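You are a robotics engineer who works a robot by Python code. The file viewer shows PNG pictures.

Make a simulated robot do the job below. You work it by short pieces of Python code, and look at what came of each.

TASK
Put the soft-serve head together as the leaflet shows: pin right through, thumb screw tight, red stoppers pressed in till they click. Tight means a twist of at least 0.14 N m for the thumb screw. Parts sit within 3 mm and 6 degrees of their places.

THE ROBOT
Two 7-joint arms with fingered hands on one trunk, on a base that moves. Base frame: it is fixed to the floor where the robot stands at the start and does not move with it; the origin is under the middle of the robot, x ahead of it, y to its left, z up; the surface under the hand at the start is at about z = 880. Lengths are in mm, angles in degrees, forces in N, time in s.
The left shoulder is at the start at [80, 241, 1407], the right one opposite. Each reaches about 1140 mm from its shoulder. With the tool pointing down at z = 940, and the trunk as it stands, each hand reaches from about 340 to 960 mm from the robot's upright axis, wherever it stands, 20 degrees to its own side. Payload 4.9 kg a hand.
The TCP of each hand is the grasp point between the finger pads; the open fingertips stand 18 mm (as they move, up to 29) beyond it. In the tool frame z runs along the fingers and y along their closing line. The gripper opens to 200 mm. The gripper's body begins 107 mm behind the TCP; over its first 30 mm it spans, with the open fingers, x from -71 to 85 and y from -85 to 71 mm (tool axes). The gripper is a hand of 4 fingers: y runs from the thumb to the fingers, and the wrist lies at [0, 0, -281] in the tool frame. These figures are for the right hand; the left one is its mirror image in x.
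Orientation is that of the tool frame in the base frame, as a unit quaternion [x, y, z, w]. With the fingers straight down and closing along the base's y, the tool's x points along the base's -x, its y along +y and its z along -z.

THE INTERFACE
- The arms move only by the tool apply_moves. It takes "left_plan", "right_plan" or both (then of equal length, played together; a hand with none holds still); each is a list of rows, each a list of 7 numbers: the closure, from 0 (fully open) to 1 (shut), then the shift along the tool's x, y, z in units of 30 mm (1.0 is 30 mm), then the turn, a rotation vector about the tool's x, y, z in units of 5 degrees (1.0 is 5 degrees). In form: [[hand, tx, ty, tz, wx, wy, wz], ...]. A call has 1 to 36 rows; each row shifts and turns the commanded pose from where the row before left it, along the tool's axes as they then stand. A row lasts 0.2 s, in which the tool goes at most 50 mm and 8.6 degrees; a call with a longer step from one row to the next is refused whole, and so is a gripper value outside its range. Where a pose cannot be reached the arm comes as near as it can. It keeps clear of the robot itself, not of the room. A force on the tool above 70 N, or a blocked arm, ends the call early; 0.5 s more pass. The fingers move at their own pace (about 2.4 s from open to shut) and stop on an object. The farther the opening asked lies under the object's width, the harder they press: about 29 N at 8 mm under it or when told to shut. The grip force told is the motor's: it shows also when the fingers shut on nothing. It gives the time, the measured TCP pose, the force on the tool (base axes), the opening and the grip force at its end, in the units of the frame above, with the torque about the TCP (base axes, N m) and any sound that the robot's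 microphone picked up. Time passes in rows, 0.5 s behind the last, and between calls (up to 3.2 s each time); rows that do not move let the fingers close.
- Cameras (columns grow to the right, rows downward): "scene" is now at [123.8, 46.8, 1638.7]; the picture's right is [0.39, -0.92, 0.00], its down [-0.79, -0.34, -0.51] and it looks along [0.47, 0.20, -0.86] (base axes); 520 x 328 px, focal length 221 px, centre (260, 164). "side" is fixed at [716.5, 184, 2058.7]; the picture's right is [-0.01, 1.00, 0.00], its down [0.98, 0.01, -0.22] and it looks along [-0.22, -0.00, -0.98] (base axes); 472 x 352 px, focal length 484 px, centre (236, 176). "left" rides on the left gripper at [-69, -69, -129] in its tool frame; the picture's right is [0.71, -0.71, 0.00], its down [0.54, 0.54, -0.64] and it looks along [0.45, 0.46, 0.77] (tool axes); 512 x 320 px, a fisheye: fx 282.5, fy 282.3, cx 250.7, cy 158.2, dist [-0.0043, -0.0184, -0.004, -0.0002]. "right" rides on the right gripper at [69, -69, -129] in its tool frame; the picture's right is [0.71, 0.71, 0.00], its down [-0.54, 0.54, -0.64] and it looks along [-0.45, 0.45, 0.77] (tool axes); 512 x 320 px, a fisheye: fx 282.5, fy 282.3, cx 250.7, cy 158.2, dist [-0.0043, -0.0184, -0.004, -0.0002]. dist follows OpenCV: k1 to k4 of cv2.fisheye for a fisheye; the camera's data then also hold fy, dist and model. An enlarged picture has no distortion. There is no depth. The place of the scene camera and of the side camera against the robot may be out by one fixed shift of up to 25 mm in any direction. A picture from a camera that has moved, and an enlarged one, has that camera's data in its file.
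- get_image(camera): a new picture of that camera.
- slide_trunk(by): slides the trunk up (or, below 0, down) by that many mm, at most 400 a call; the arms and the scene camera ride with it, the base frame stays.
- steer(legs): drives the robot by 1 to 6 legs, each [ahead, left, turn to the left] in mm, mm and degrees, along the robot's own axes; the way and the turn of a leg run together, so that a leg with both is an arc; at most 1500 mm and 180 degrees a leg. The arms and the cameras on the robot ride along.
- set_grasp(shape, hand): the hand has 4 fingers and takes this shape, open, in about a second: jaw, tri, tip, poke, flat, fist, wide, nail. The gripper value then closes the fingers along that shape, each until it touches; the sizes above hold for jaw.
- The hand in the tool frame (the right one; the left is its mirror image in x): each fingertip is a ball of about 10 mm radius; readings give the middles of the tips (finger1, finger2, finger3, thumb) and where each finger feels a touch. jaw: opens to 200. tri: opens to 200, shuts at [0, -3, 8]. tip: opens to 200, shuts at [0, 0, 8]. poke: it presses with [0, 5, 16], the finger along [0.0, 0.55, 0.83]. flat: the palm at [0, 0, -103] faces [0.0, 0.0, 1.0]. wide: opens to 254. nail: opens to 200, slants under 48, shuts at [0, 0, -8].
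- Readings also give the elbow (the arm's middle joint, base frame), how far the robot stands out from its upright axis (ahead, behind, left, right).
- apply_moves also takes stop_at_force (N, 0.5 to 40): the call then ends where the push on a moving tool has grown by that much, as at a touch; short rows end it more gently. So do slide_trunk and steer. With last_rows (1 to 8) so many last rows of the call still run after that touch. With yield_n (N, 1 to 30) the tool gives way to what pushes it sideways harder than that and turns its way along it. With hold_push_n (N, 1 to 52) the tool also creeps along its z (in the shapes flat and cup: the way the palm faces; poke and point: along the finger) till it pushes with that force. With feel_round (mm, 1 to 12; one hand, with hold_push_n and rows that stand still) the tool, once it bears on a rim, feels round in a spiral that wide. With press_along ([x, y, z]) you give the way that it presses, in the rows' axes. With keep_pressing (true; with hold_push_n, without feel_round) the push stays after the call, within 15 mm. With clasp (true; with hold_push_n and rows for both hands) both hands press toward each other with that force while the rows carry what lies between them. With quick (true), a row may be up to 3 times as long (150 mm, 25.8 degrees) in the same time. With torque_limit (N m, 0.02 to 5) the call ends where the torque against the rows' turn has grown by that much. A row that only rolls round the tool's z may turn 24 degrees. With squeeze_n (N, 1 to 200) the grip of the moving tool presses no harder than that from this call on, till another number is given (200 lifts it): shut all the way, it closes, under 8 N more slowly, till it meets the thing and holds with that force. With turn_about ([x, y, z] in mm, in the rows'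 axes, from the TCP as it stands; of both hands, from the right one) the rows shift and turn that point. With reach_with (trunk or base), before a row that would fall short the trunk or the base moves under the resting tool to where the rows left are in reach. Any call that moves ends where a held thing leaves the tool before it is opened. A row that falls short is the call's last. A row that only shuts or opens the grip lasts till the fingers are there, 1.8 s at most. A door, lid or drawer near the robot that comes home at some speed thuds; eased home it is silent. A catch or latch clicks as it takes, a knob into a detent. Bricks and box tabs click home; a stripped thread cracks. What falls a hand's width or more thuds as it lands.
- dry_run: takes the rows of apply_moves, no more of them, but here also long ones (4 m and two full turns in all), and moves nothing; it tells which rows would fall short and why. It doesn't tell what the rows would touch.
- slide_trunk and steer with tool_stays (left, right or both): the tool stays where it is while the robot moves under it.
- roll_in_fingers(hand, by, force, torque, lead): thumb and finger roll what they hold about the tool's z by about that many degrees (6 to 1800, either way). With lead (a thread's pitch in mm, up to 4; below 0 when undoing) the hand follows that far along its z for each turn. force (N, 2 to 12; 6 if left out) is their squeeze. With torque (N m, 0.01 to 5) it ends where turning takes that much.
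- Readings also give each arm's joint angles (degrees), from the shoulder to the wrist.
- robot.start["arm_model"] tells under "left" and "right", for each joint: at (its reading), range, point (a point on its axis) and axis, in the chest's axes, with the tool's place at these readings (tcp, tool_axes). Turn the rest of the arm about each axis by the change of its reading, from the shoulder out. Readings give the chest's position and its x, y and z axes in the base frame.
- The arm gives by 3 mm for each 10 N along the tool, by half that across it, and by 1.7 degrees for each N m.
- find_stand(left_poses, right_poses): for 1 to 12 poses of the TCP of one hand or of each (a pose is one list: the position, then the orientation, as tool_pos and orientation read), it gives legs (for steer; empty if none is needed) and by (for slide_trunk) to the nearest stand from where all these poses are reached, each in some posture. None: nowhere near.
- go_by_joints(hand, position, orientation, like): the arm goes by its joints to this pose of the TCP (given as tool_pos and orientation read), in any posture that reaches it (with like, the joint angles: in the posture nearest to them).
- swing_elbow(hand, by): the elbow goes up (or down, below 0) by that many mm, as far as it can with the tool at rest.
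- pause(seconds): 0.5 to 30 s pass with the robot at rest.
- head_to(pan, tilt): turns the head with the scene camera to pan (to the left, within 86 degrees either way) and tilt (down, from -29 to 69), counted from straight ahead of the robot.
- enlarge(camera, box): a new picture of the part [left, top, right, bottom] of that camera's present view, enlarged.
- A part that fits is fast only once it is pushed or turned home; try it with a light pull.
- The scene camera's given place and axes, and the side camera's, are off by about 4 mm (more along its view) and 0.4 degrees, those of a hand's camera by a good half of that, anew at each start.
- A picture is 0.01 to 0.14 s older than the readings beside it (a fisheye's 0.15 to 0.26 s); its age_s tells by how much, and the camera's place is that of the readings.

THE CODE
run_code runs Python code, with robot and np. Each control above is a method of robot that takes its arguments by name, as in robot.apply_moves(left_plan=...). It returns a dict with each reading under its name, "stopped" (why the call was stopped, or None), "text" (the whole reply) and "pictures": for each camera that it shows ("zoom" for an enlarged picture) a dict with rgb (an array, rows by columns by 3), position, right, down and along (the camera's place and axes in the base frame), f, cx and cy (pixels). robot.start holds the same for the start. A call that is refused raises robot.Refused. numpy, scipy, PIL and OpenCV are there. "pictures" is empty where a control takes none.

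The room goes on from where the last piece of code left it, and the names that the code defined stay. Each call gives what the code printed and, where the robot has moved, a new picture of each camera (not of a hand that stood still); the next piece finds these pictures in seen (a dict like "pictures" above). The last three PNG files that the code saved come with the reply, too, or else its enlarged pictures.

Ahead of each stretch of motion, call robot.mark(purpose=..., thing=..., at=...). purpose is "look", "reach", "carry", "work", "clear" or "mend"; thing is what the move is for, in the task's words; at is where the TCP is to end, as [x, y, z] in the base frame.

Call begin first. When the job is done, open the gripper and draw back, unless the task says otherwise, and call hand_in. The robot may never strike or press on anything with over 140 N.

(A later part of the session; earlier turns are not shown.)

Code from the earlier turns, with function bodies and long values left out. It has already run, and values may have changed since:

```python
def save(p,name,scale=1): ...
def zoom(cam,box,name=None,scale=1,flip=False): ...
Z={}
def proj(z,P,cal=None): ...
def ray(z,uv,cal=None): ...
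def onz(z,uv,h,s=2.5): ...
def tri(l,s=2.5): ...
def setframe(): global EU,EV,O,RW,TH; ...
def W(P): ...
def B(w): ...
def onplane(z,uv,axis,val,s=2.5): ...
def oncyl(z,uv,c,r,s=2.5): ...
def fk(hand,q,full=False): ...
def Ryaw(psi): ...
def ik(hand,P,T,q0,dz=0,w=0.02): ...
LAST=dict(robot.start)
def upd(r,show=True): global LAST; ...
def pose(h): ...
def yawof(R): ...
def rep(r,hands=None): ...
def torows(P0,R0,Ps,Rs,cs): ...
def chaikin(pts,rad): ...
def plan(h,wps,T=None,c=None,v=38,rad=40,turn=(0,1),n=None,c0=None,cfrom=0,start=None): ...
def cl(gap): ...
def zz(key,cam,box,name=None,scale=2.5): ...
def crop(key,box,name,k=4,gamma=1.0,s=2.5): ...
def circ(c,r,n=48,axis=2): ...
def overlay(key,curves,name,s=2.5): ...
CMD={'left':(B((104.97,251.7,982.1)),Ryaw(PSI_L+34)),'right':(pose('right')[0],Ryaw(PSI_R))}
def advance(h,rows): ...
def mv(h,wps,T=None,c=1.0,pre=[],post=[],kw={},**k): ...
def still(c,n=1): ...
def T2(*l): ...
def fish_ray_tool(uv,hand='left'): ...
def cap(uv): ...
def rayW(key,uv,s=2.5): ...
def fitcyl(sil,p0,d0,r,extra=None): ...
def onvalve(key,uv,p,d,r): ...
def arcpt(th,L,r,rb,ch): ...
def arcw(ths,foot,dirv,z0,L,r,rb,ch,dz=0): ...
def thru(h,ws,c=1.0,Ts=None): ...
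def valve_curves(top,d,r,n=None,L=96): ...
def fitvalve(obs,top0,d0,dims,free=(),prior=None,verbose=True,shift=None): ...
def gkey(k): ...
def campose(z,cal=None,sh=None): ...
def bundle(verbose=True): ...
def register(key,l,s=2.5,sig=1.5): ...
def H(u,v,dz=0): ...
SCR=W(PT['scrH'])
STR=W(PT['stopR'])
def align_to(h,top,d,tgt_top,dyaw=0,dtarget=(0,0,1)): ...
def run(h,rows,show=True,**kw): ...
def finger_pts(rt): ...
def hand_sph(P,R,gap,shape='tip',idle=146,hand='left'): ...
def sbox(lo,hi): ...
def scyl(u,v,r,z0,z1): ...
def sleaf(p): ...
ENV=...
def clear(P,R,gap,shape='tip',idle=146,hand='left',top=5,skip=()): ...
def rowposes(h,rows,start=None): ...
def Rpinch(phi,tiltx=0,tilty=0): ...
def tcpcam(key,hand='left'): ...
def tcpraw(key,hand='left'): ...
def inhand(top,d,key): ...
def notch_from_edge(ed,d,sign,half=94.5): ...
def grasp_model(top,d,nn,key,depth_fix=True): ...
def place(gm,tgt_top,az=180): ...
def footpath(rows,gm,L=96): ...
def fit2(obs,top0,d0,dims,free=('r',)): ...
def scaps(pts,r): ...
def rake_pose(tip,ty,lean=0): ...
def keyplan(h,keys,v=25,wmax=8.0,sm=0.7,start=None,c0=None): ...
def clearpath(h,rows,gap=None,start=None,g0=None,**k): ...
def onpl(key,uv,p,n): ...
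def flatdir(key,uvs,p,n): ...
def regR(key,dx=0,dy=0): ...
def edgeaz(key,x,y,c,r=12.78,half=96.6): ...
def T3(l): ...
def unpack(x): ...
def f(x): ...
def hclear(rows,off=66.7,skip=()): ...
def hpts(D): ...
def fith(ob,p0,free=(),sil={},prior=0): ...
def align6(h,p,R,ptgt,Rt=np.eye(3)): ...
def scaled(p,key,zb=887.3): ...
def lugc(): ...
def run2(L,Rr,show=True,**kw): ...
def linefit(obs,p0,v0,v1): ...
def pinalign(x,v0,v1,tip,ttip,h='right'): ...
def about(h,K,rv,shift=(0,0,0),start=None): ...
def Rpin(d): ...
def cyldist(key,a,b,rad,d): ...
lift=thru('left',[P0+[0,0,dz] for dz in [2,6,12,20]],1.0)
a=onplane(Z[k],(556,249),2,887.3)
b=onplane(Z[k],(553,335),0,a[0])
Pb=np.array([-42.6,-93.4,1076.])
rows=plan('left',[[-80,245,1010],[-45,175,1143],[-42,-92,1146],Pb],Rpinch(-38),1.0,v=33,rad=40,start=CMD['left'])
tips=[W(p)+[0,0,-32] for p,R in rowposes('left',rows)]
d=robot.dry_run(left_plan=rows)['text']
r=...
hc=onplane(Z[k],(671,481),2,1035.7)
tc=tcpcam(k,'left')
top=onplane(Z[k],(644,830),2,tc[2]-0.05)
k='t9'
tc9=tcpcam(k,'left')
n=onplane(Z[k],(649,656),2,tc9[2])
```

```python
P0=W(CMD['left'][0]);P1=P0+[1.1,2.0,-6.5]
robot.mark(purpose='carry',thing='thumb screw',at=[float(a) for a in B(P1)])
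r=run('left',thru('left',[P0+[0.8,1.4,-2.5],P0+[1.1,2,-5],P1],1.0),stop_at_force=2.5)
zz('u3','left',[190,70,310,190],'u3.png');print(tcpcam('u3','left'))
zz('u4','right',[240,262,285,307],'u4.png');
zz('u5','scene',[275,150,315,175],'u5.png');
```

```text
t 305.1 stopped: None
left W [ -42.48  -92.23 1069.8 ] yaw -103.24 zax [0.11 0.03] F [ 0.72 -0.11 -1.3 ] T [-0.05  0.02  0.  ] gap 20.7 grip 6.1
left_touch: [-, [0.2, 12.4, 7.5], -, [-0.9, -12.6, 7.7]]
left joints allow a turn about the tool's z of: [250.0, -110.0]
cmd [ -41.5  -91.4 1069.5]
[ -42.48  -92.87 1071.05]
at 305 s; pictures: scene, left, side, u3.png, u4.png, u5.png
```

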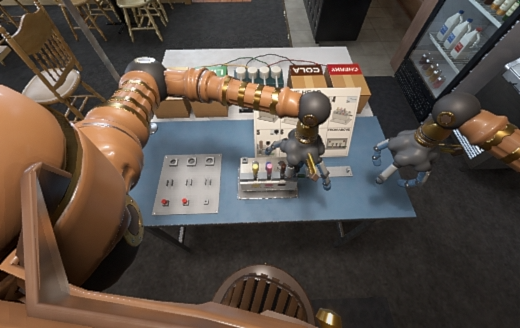

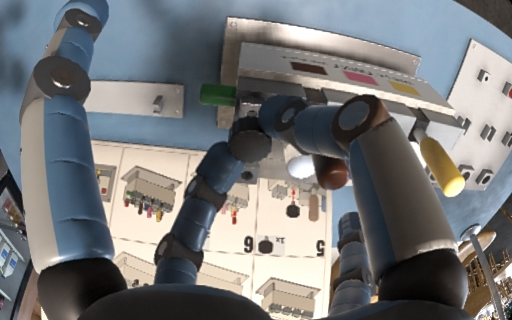

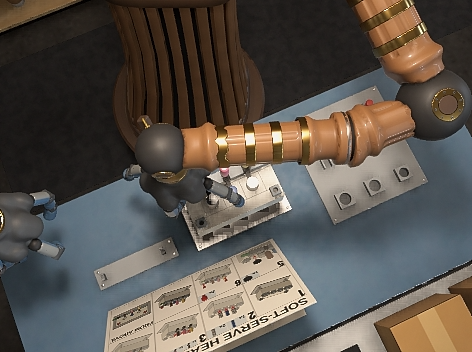

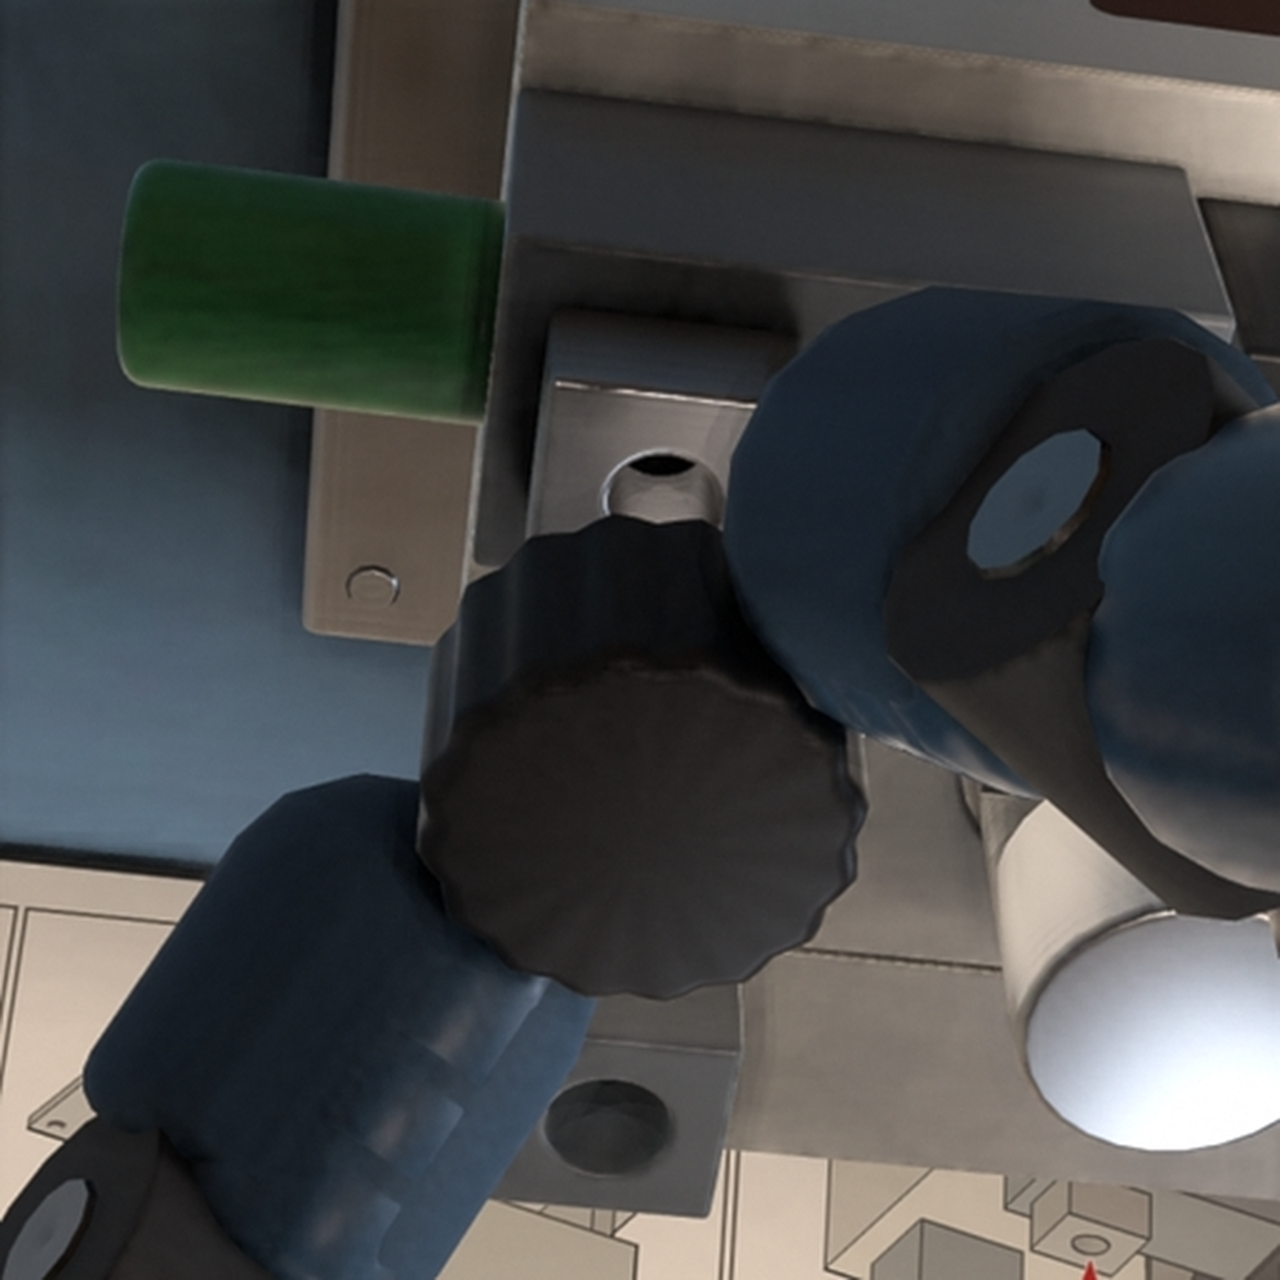

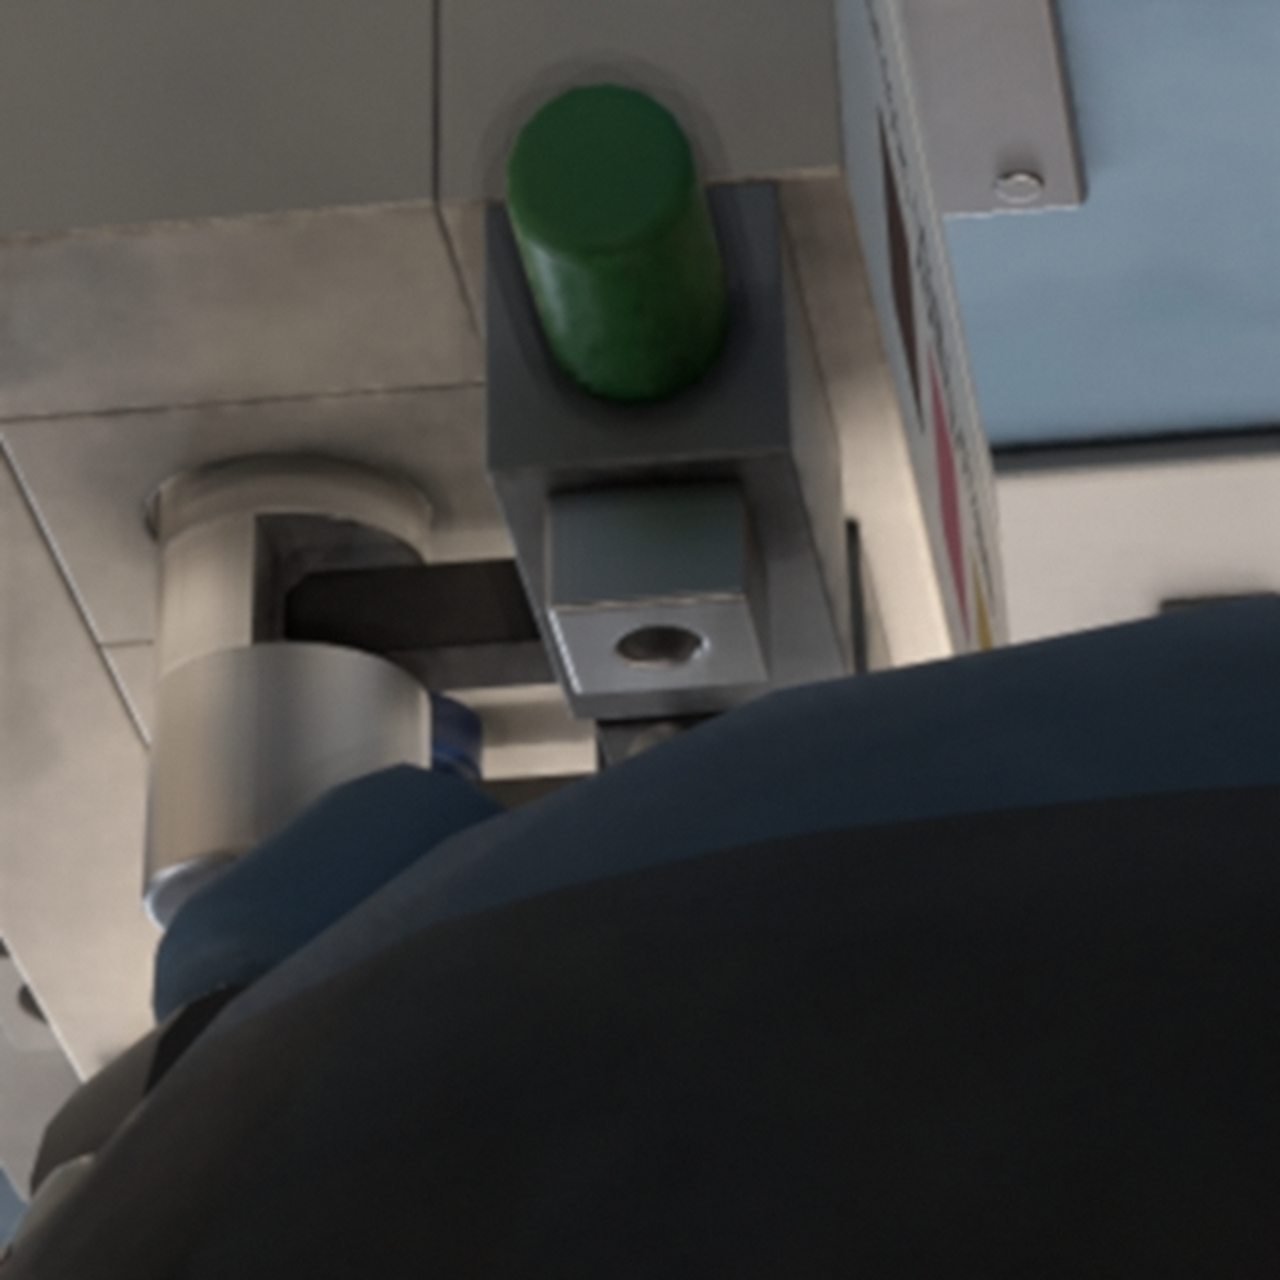

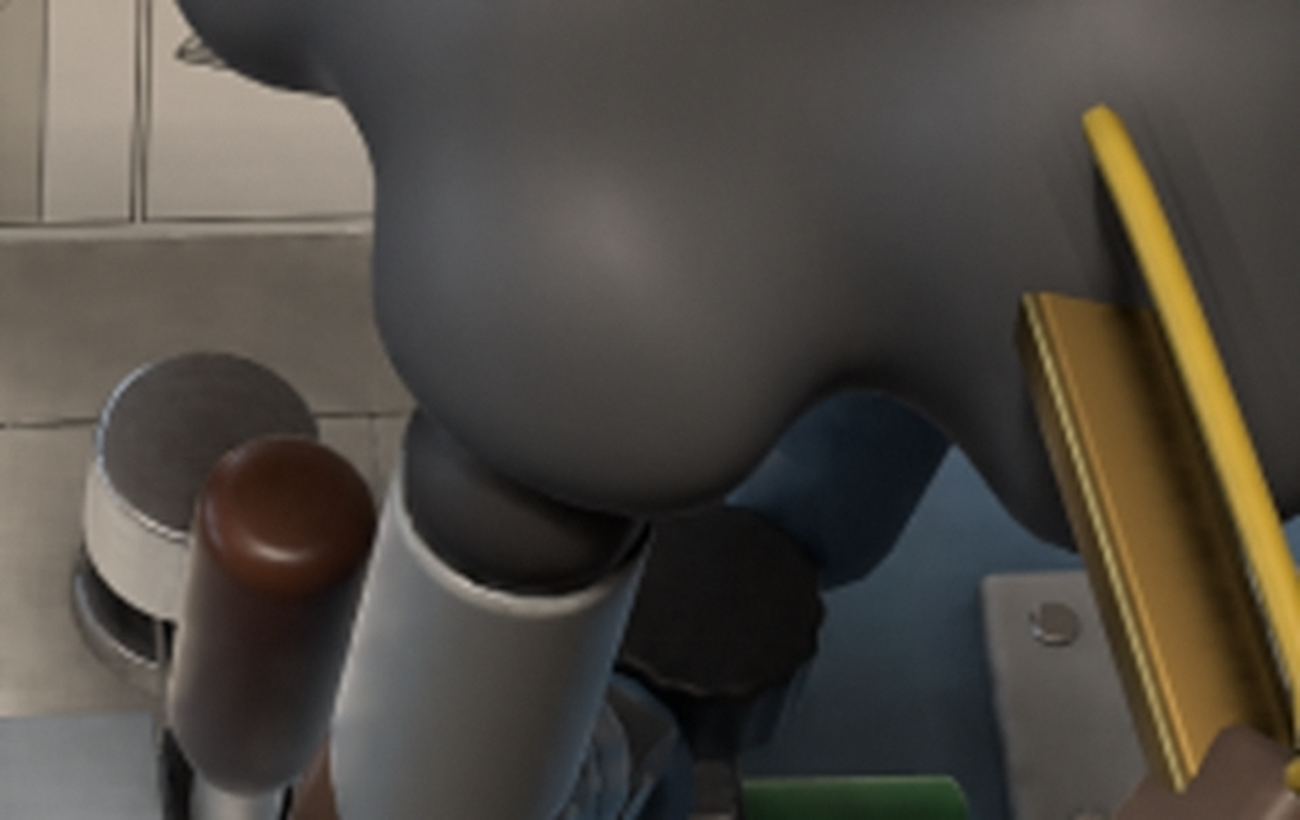

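```python
k='u3';register(k,[(SCR,(661,504)),(STR,(608,1127))],sig=3);tc=tcpcam(k,'left');print(tc)
top=onplane(Z[k],(644,830),2,tc[2]-0.05);print('top',top,top-tc)
register('u4',[(SCR,(661,646))],sig=3)
print(onplane(Z['u4'],(660,728),1,-93.5))
crop('u4',[540,600,800,800],'c.png',k=4,gamma=0.7)
```

```text
u3 shift [-0.04 -1.58 -0.07] maxres 0.1
[ -42.53  -94.45 1070.98]
top [ -40.76  -94.25 1070.93] [ 1.76  0.2  -0.05]
u4 shift [-0.78 -0.43 -1.28] maxres 0.0
[ -40.71  -93.5  1042.53]
at 305 s; pictures: c.png
```

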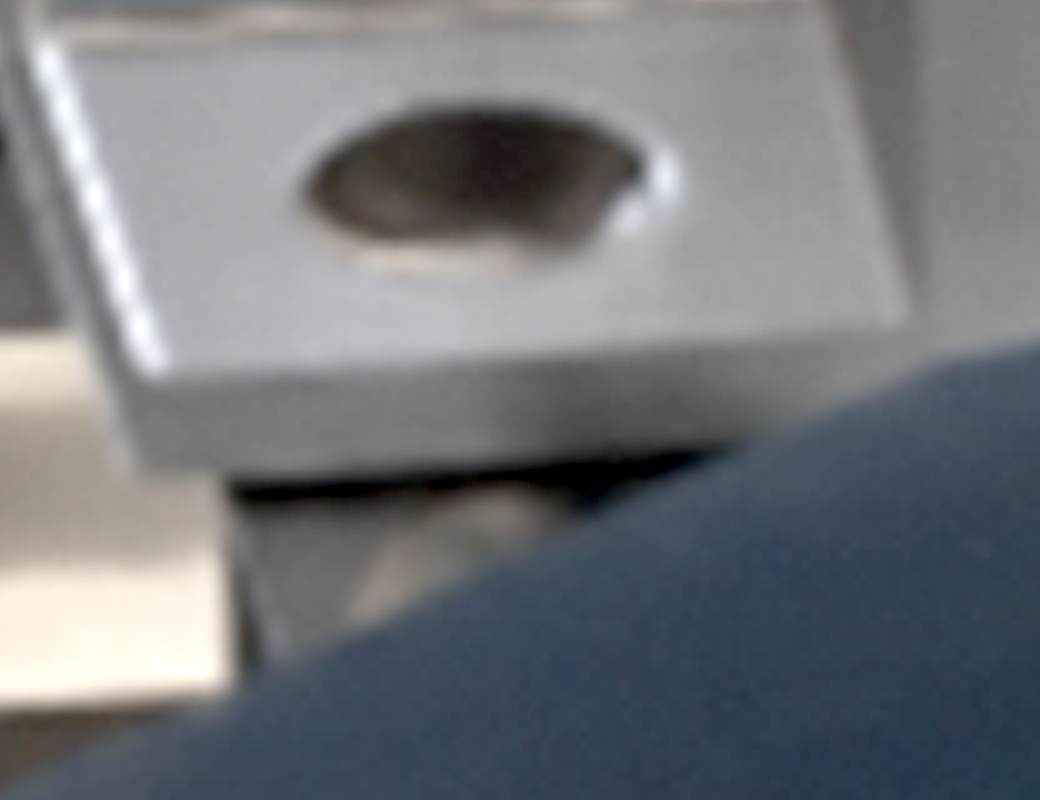

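```python
P0=W(CMD['left'][0])+[-0.2,1.1,0]
dz=[2,4,5.5,7,8.5,10,11.5,13,14.5,16]
robot.mark(purpose='carry',thing='thumb screw',at=[float(a) for a in B(P0-[0,0,10])])
r=run('left',thru('left',[P0-[0,0,d] for d in dz],1.0),stop_at_force=2.5)
zz('u3','left',[190,70,310,190],'u3.png');print(tcpcam('u3','left'))
zz('u4','right',[240,262,285,307],'u4.png');
```

```text
t 307.1 stopped: stopped in row 8 (left hand): the force on the tool changed by as much as was asked; the commanded pose now lies on the row's line, as far along as the tool got
left W [ -40.46  -91.17 1057.7 ] yaw -103.24 zax [0.11 0.03] F [ 1.25 -2.33 -0.7 ] T [-0.04 -0.01  0.  ] gap 20.9 grip 6.3
left_touch: [-, [-0.1, 12.8, 8.5], -, [-0.3, -11.0, 8.9]]
left joints allow a turn about the tool's z of: [250.0, -110.0]
stopped in row 8 (left hand): the force on the tool changed by as much as was asked; the commanded pose now lies on the row's line, as far along as the tool got
cmd [ -41.7  -90.3 1057.7]
[ -42.47  -91.88 1060.15]
at 307 s; pictures: scene, left, side, u3.png, u4.png
```

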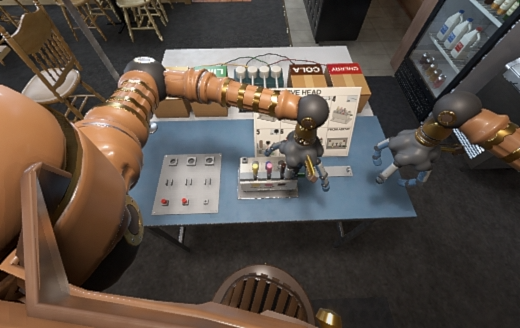

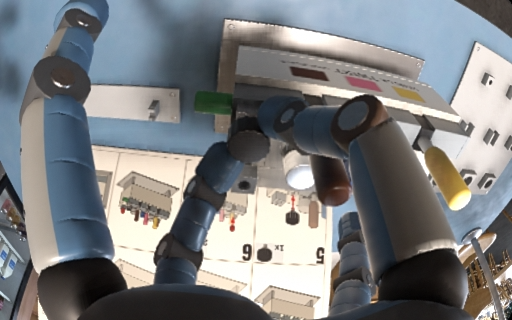

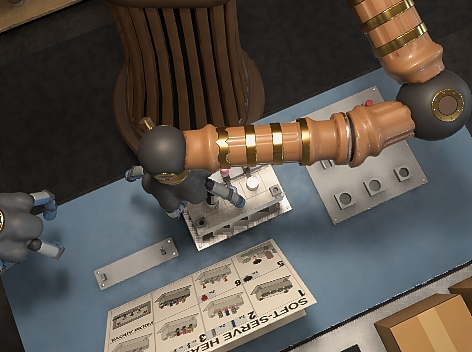

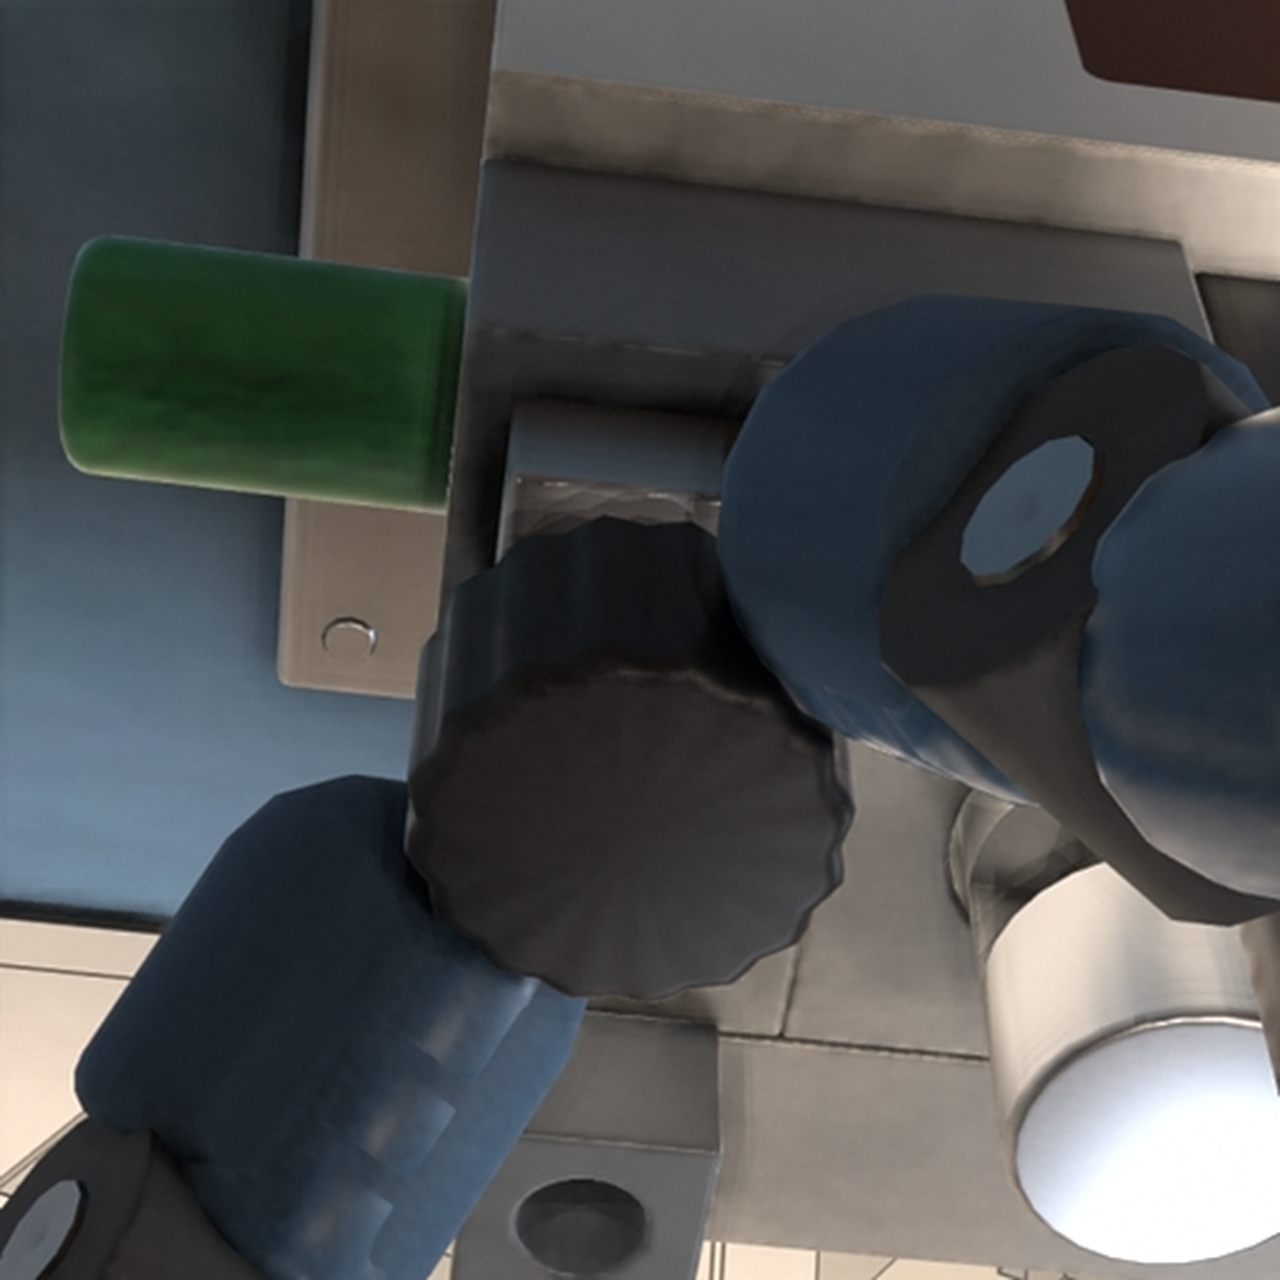

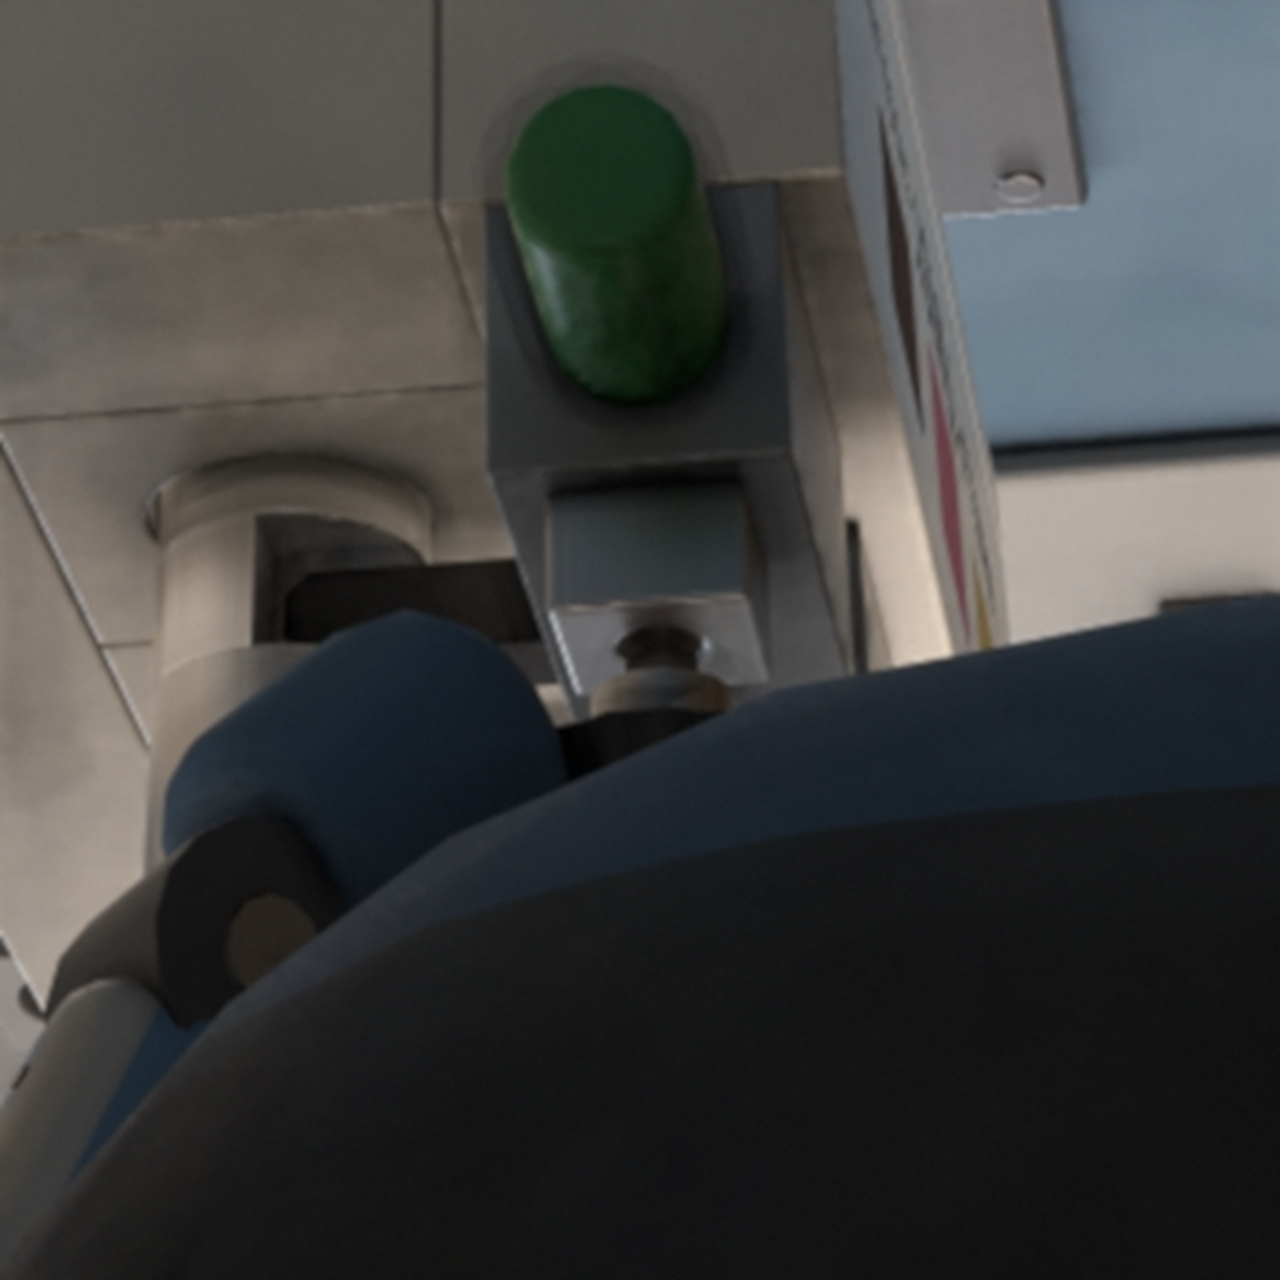

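```python
register('u4',[(SCR,(661,646))],sig=3)
print(onplane(Z['u4'],(660,669),1,-99.1),onplane(Z['u4'],(660,709),1,-105.3))
P0=W(CMD['left'][0])+[0.3,-1.0,0]
robot.mark(purpose='work',thing='thumb screw',at=[float(a) for a in B(P0-[0,0,1])])
r=run('left',thru('left',[P0,P0-[0,0,0.6],P0-[0,0,1.2]],1.0)+still(1.0,2))
zz('u3','left',[190,70,310,190],'u3.png');print(tcpcam('u3','left'))
zz('u4','right',[240,262,285,307],'u4.png');
```

```text
u4 shift [-0.86 -0.42 -1.28] maxres 0.0
[ -41.56  -99.1  1040.2 ] [ -42.22 -105.3  1045.99]
t 308.2 stopped: None
left W [ -40.49  -91.71 1057.4 ] yaw -103.24 zax [0.11 0.03] F [ 0.31 -0.03  0.8 ] T [-0.05 -0.01  0.04] gap 21.2 grip 6.0
left_mean force: [0.71, 0.28, 0.66]
left_touch: [-, [0.4, 12.1, 8.0], -, [0.5, -12.4, 8.1]]
right_mean force: [0.03, 0.09, -0.02]
left joints allow a turn about the tool's z of: [250.0, -110.0]
cmd [ -41.4  -91.3 1056.5]
[ -42.55  -92.29 1059.85]
at 308 s; pictures: scene, side, u3.png, u4.png
```

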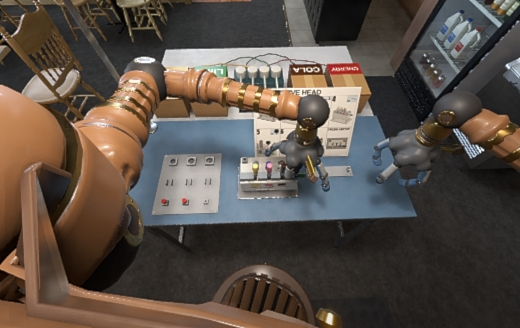

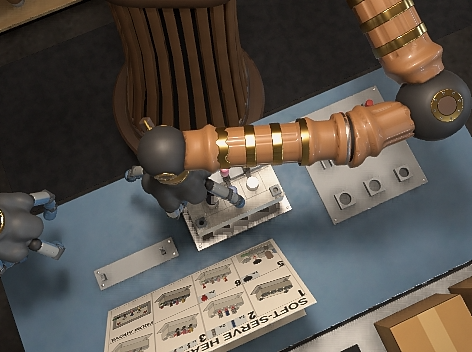

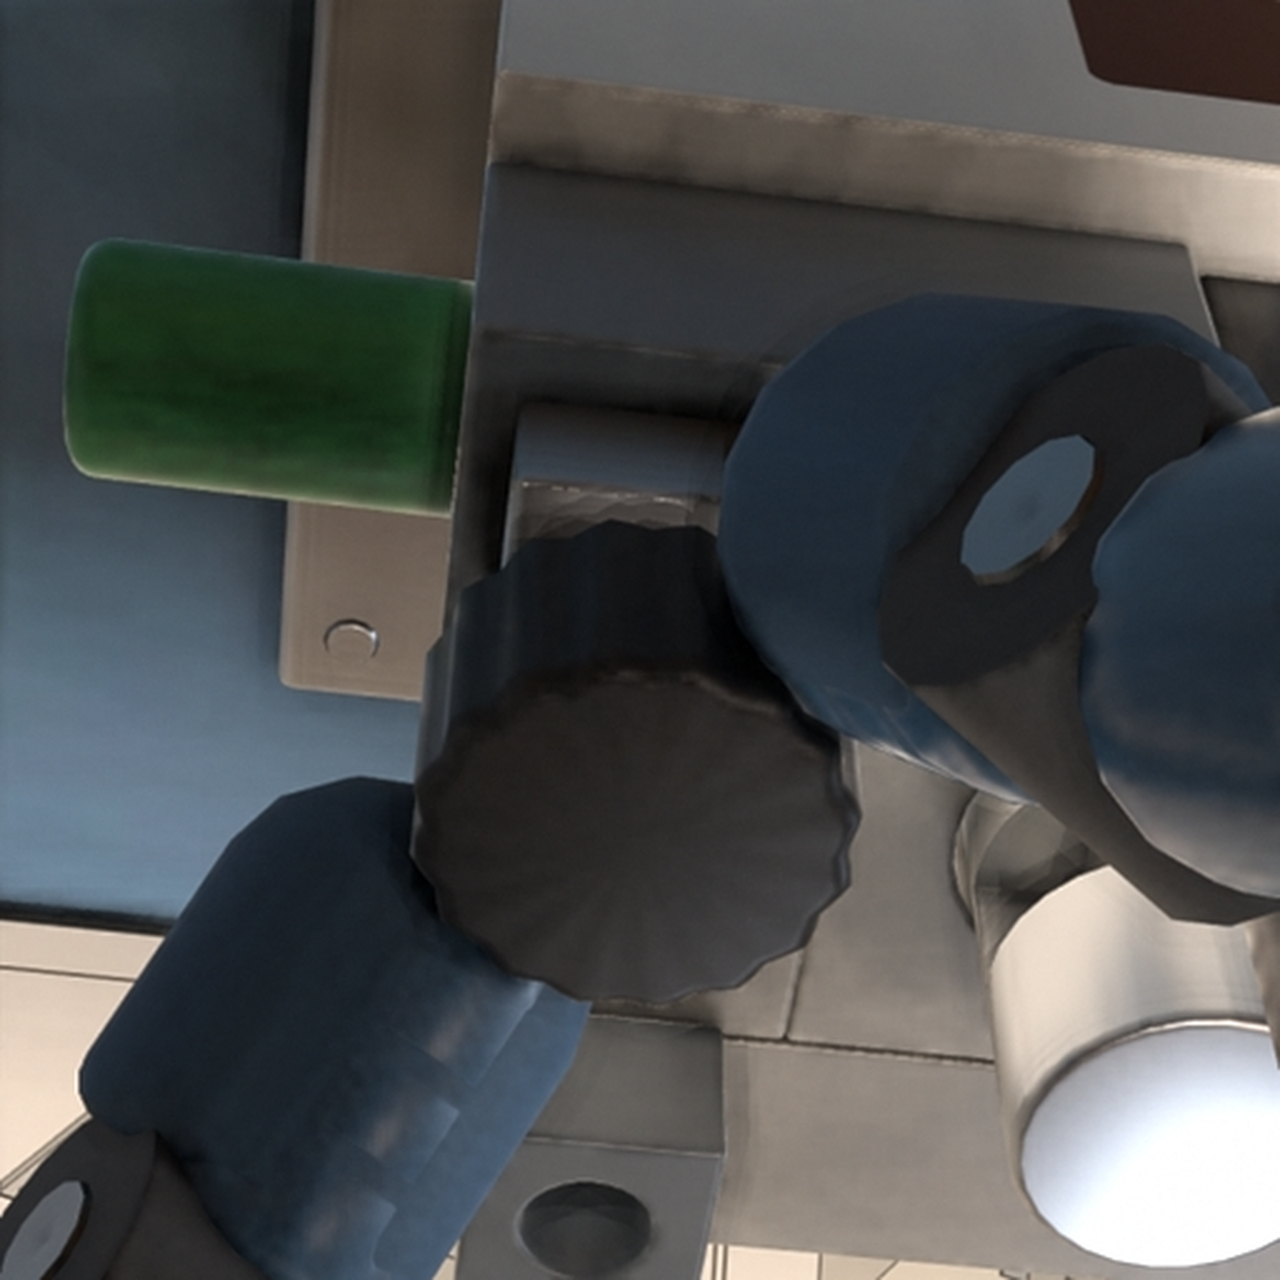

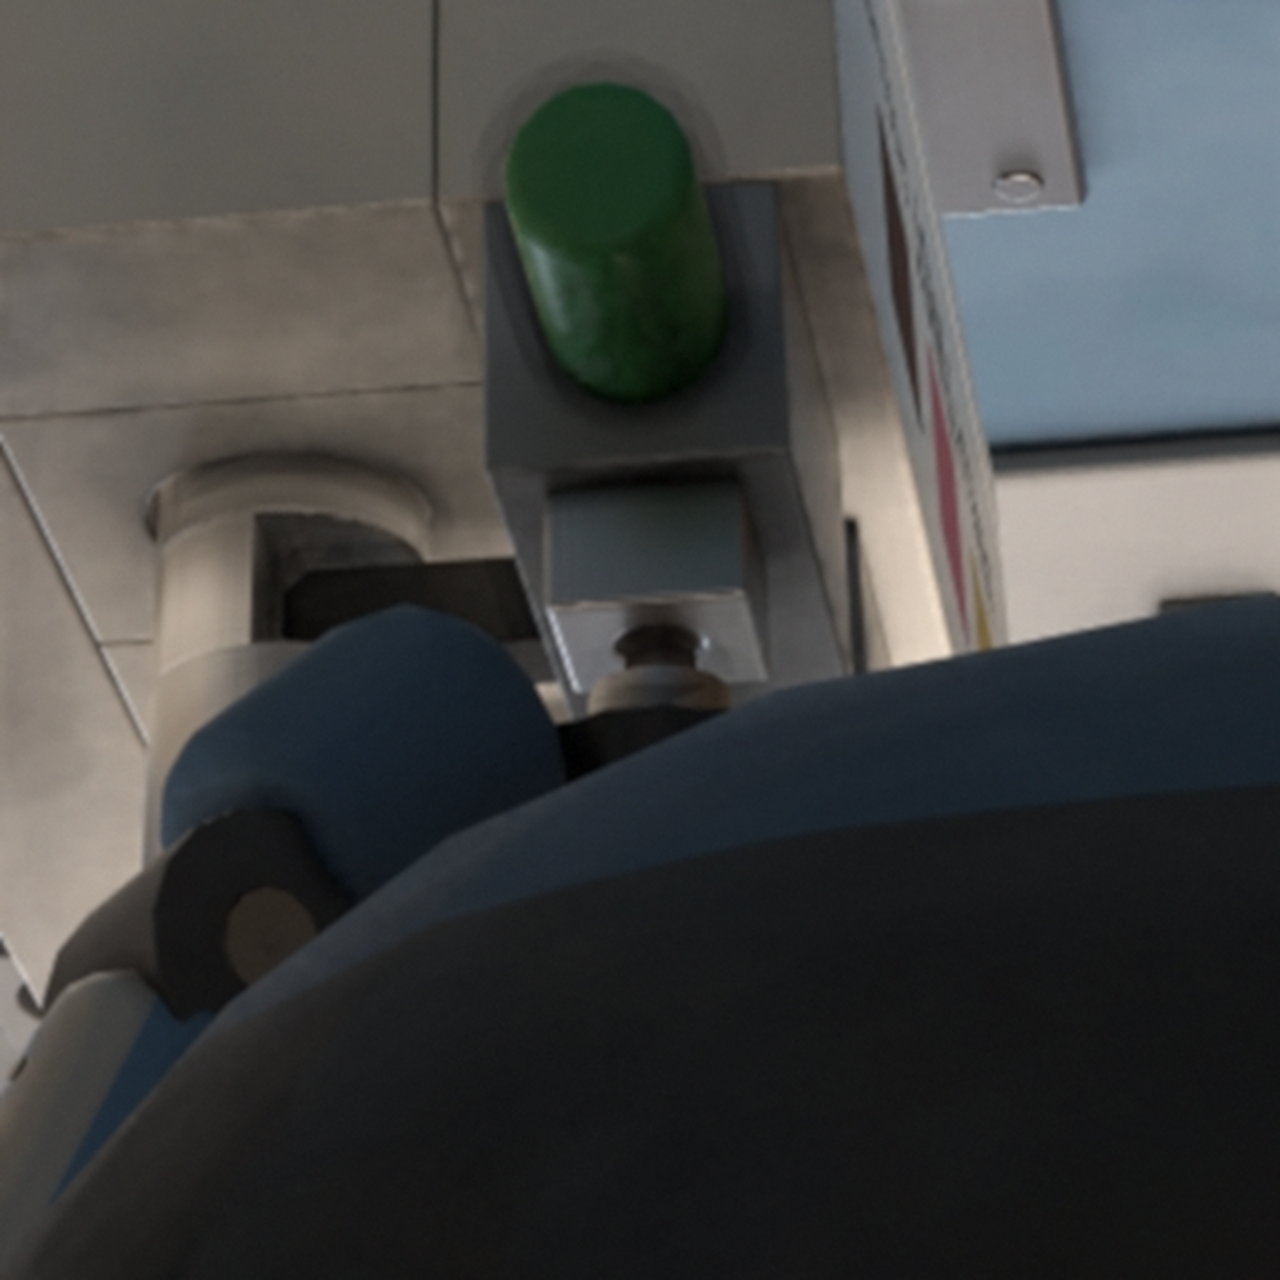

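```python
robot.mark(purpose='work',thing='thumb screw',at=[float(a) for a in CMD['left'][0]-[0,0,1]])
r=robot.roll_in_fingers(hand='left',by=360,force=6,torque=0.08,lead=1.0)
upd(r);print(r['text'][:600])
print(LAST['left_fingertips'])
zz('u3','left',[190,70,310,190],'u3.png');print(tcpcam('u3','left'))
zz('u4','right',[240,262,285,307],'u4.png');
```

```text
t 363.1 stopped: None
left W [ -41.48  -91.47 1058.1 ] yaw -111.60 zax [ 0.91 -0.54] F [-0.16 -0.59 -0.3 ] T [0.01 0.   0.03] gap 28.4 grip 0.1
right W [ -73.2  -400.55 1086.4 ] yaw 59.75 zax [0.19 0.48] F [0.03 0.54 0.5 ] T [-0.01 -0.    0.02] gap 69.7 grip 0.1
left_mean force: [0.25, -0.03, -0.08]
right_mean force: [-0.29, -0.2, 0.08]
fingers rolled: 360.0
strokes: 8
clock: 363.1
left_tool_pos: [519.1, 85.4, 1058.1]
left_orientation: [0.827, 0.562, 0.007, 0.006]
left_force: [0.1, -0.6, -0.3]
left_mean force: [0.25, -0.03, -0.08]
left_torque: [0.01, 0.01, 0.03]
left_finger_gap: 28.4
left_grip_force: 0.1
left_shape: tip
left_fingertips: [[-145.3, 0.1, -12.7], [0.2, 25.2, 10.0], [144.9, 0.2, -11.9], [0.6, -25.6, 8.0]]
left_joint angles: [43.2, 53.3, -91.6, 124.1, 55.9, -108.3, 53.8]
left_elbow: [368.5, 456.9, 1230.1]
right_tool_pos: [618.4, -209.0, 1086.4]
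right_orientation: [-0.498, 0.867, 0.004, 0.002]
right_force: [-0.2, 0.5, 0.5]
right_mean force: [-0.29,
[[-145.3, 0.1, -12.7], [0.2, 25.2, 10.0], [144.9, 0.2, -11.9], [0.6, -25.6, 8.0]]
[ -42.93  -91.64 1060.84]
at 363 s; pictures: scene, left, side, u3.png, u4.png
```

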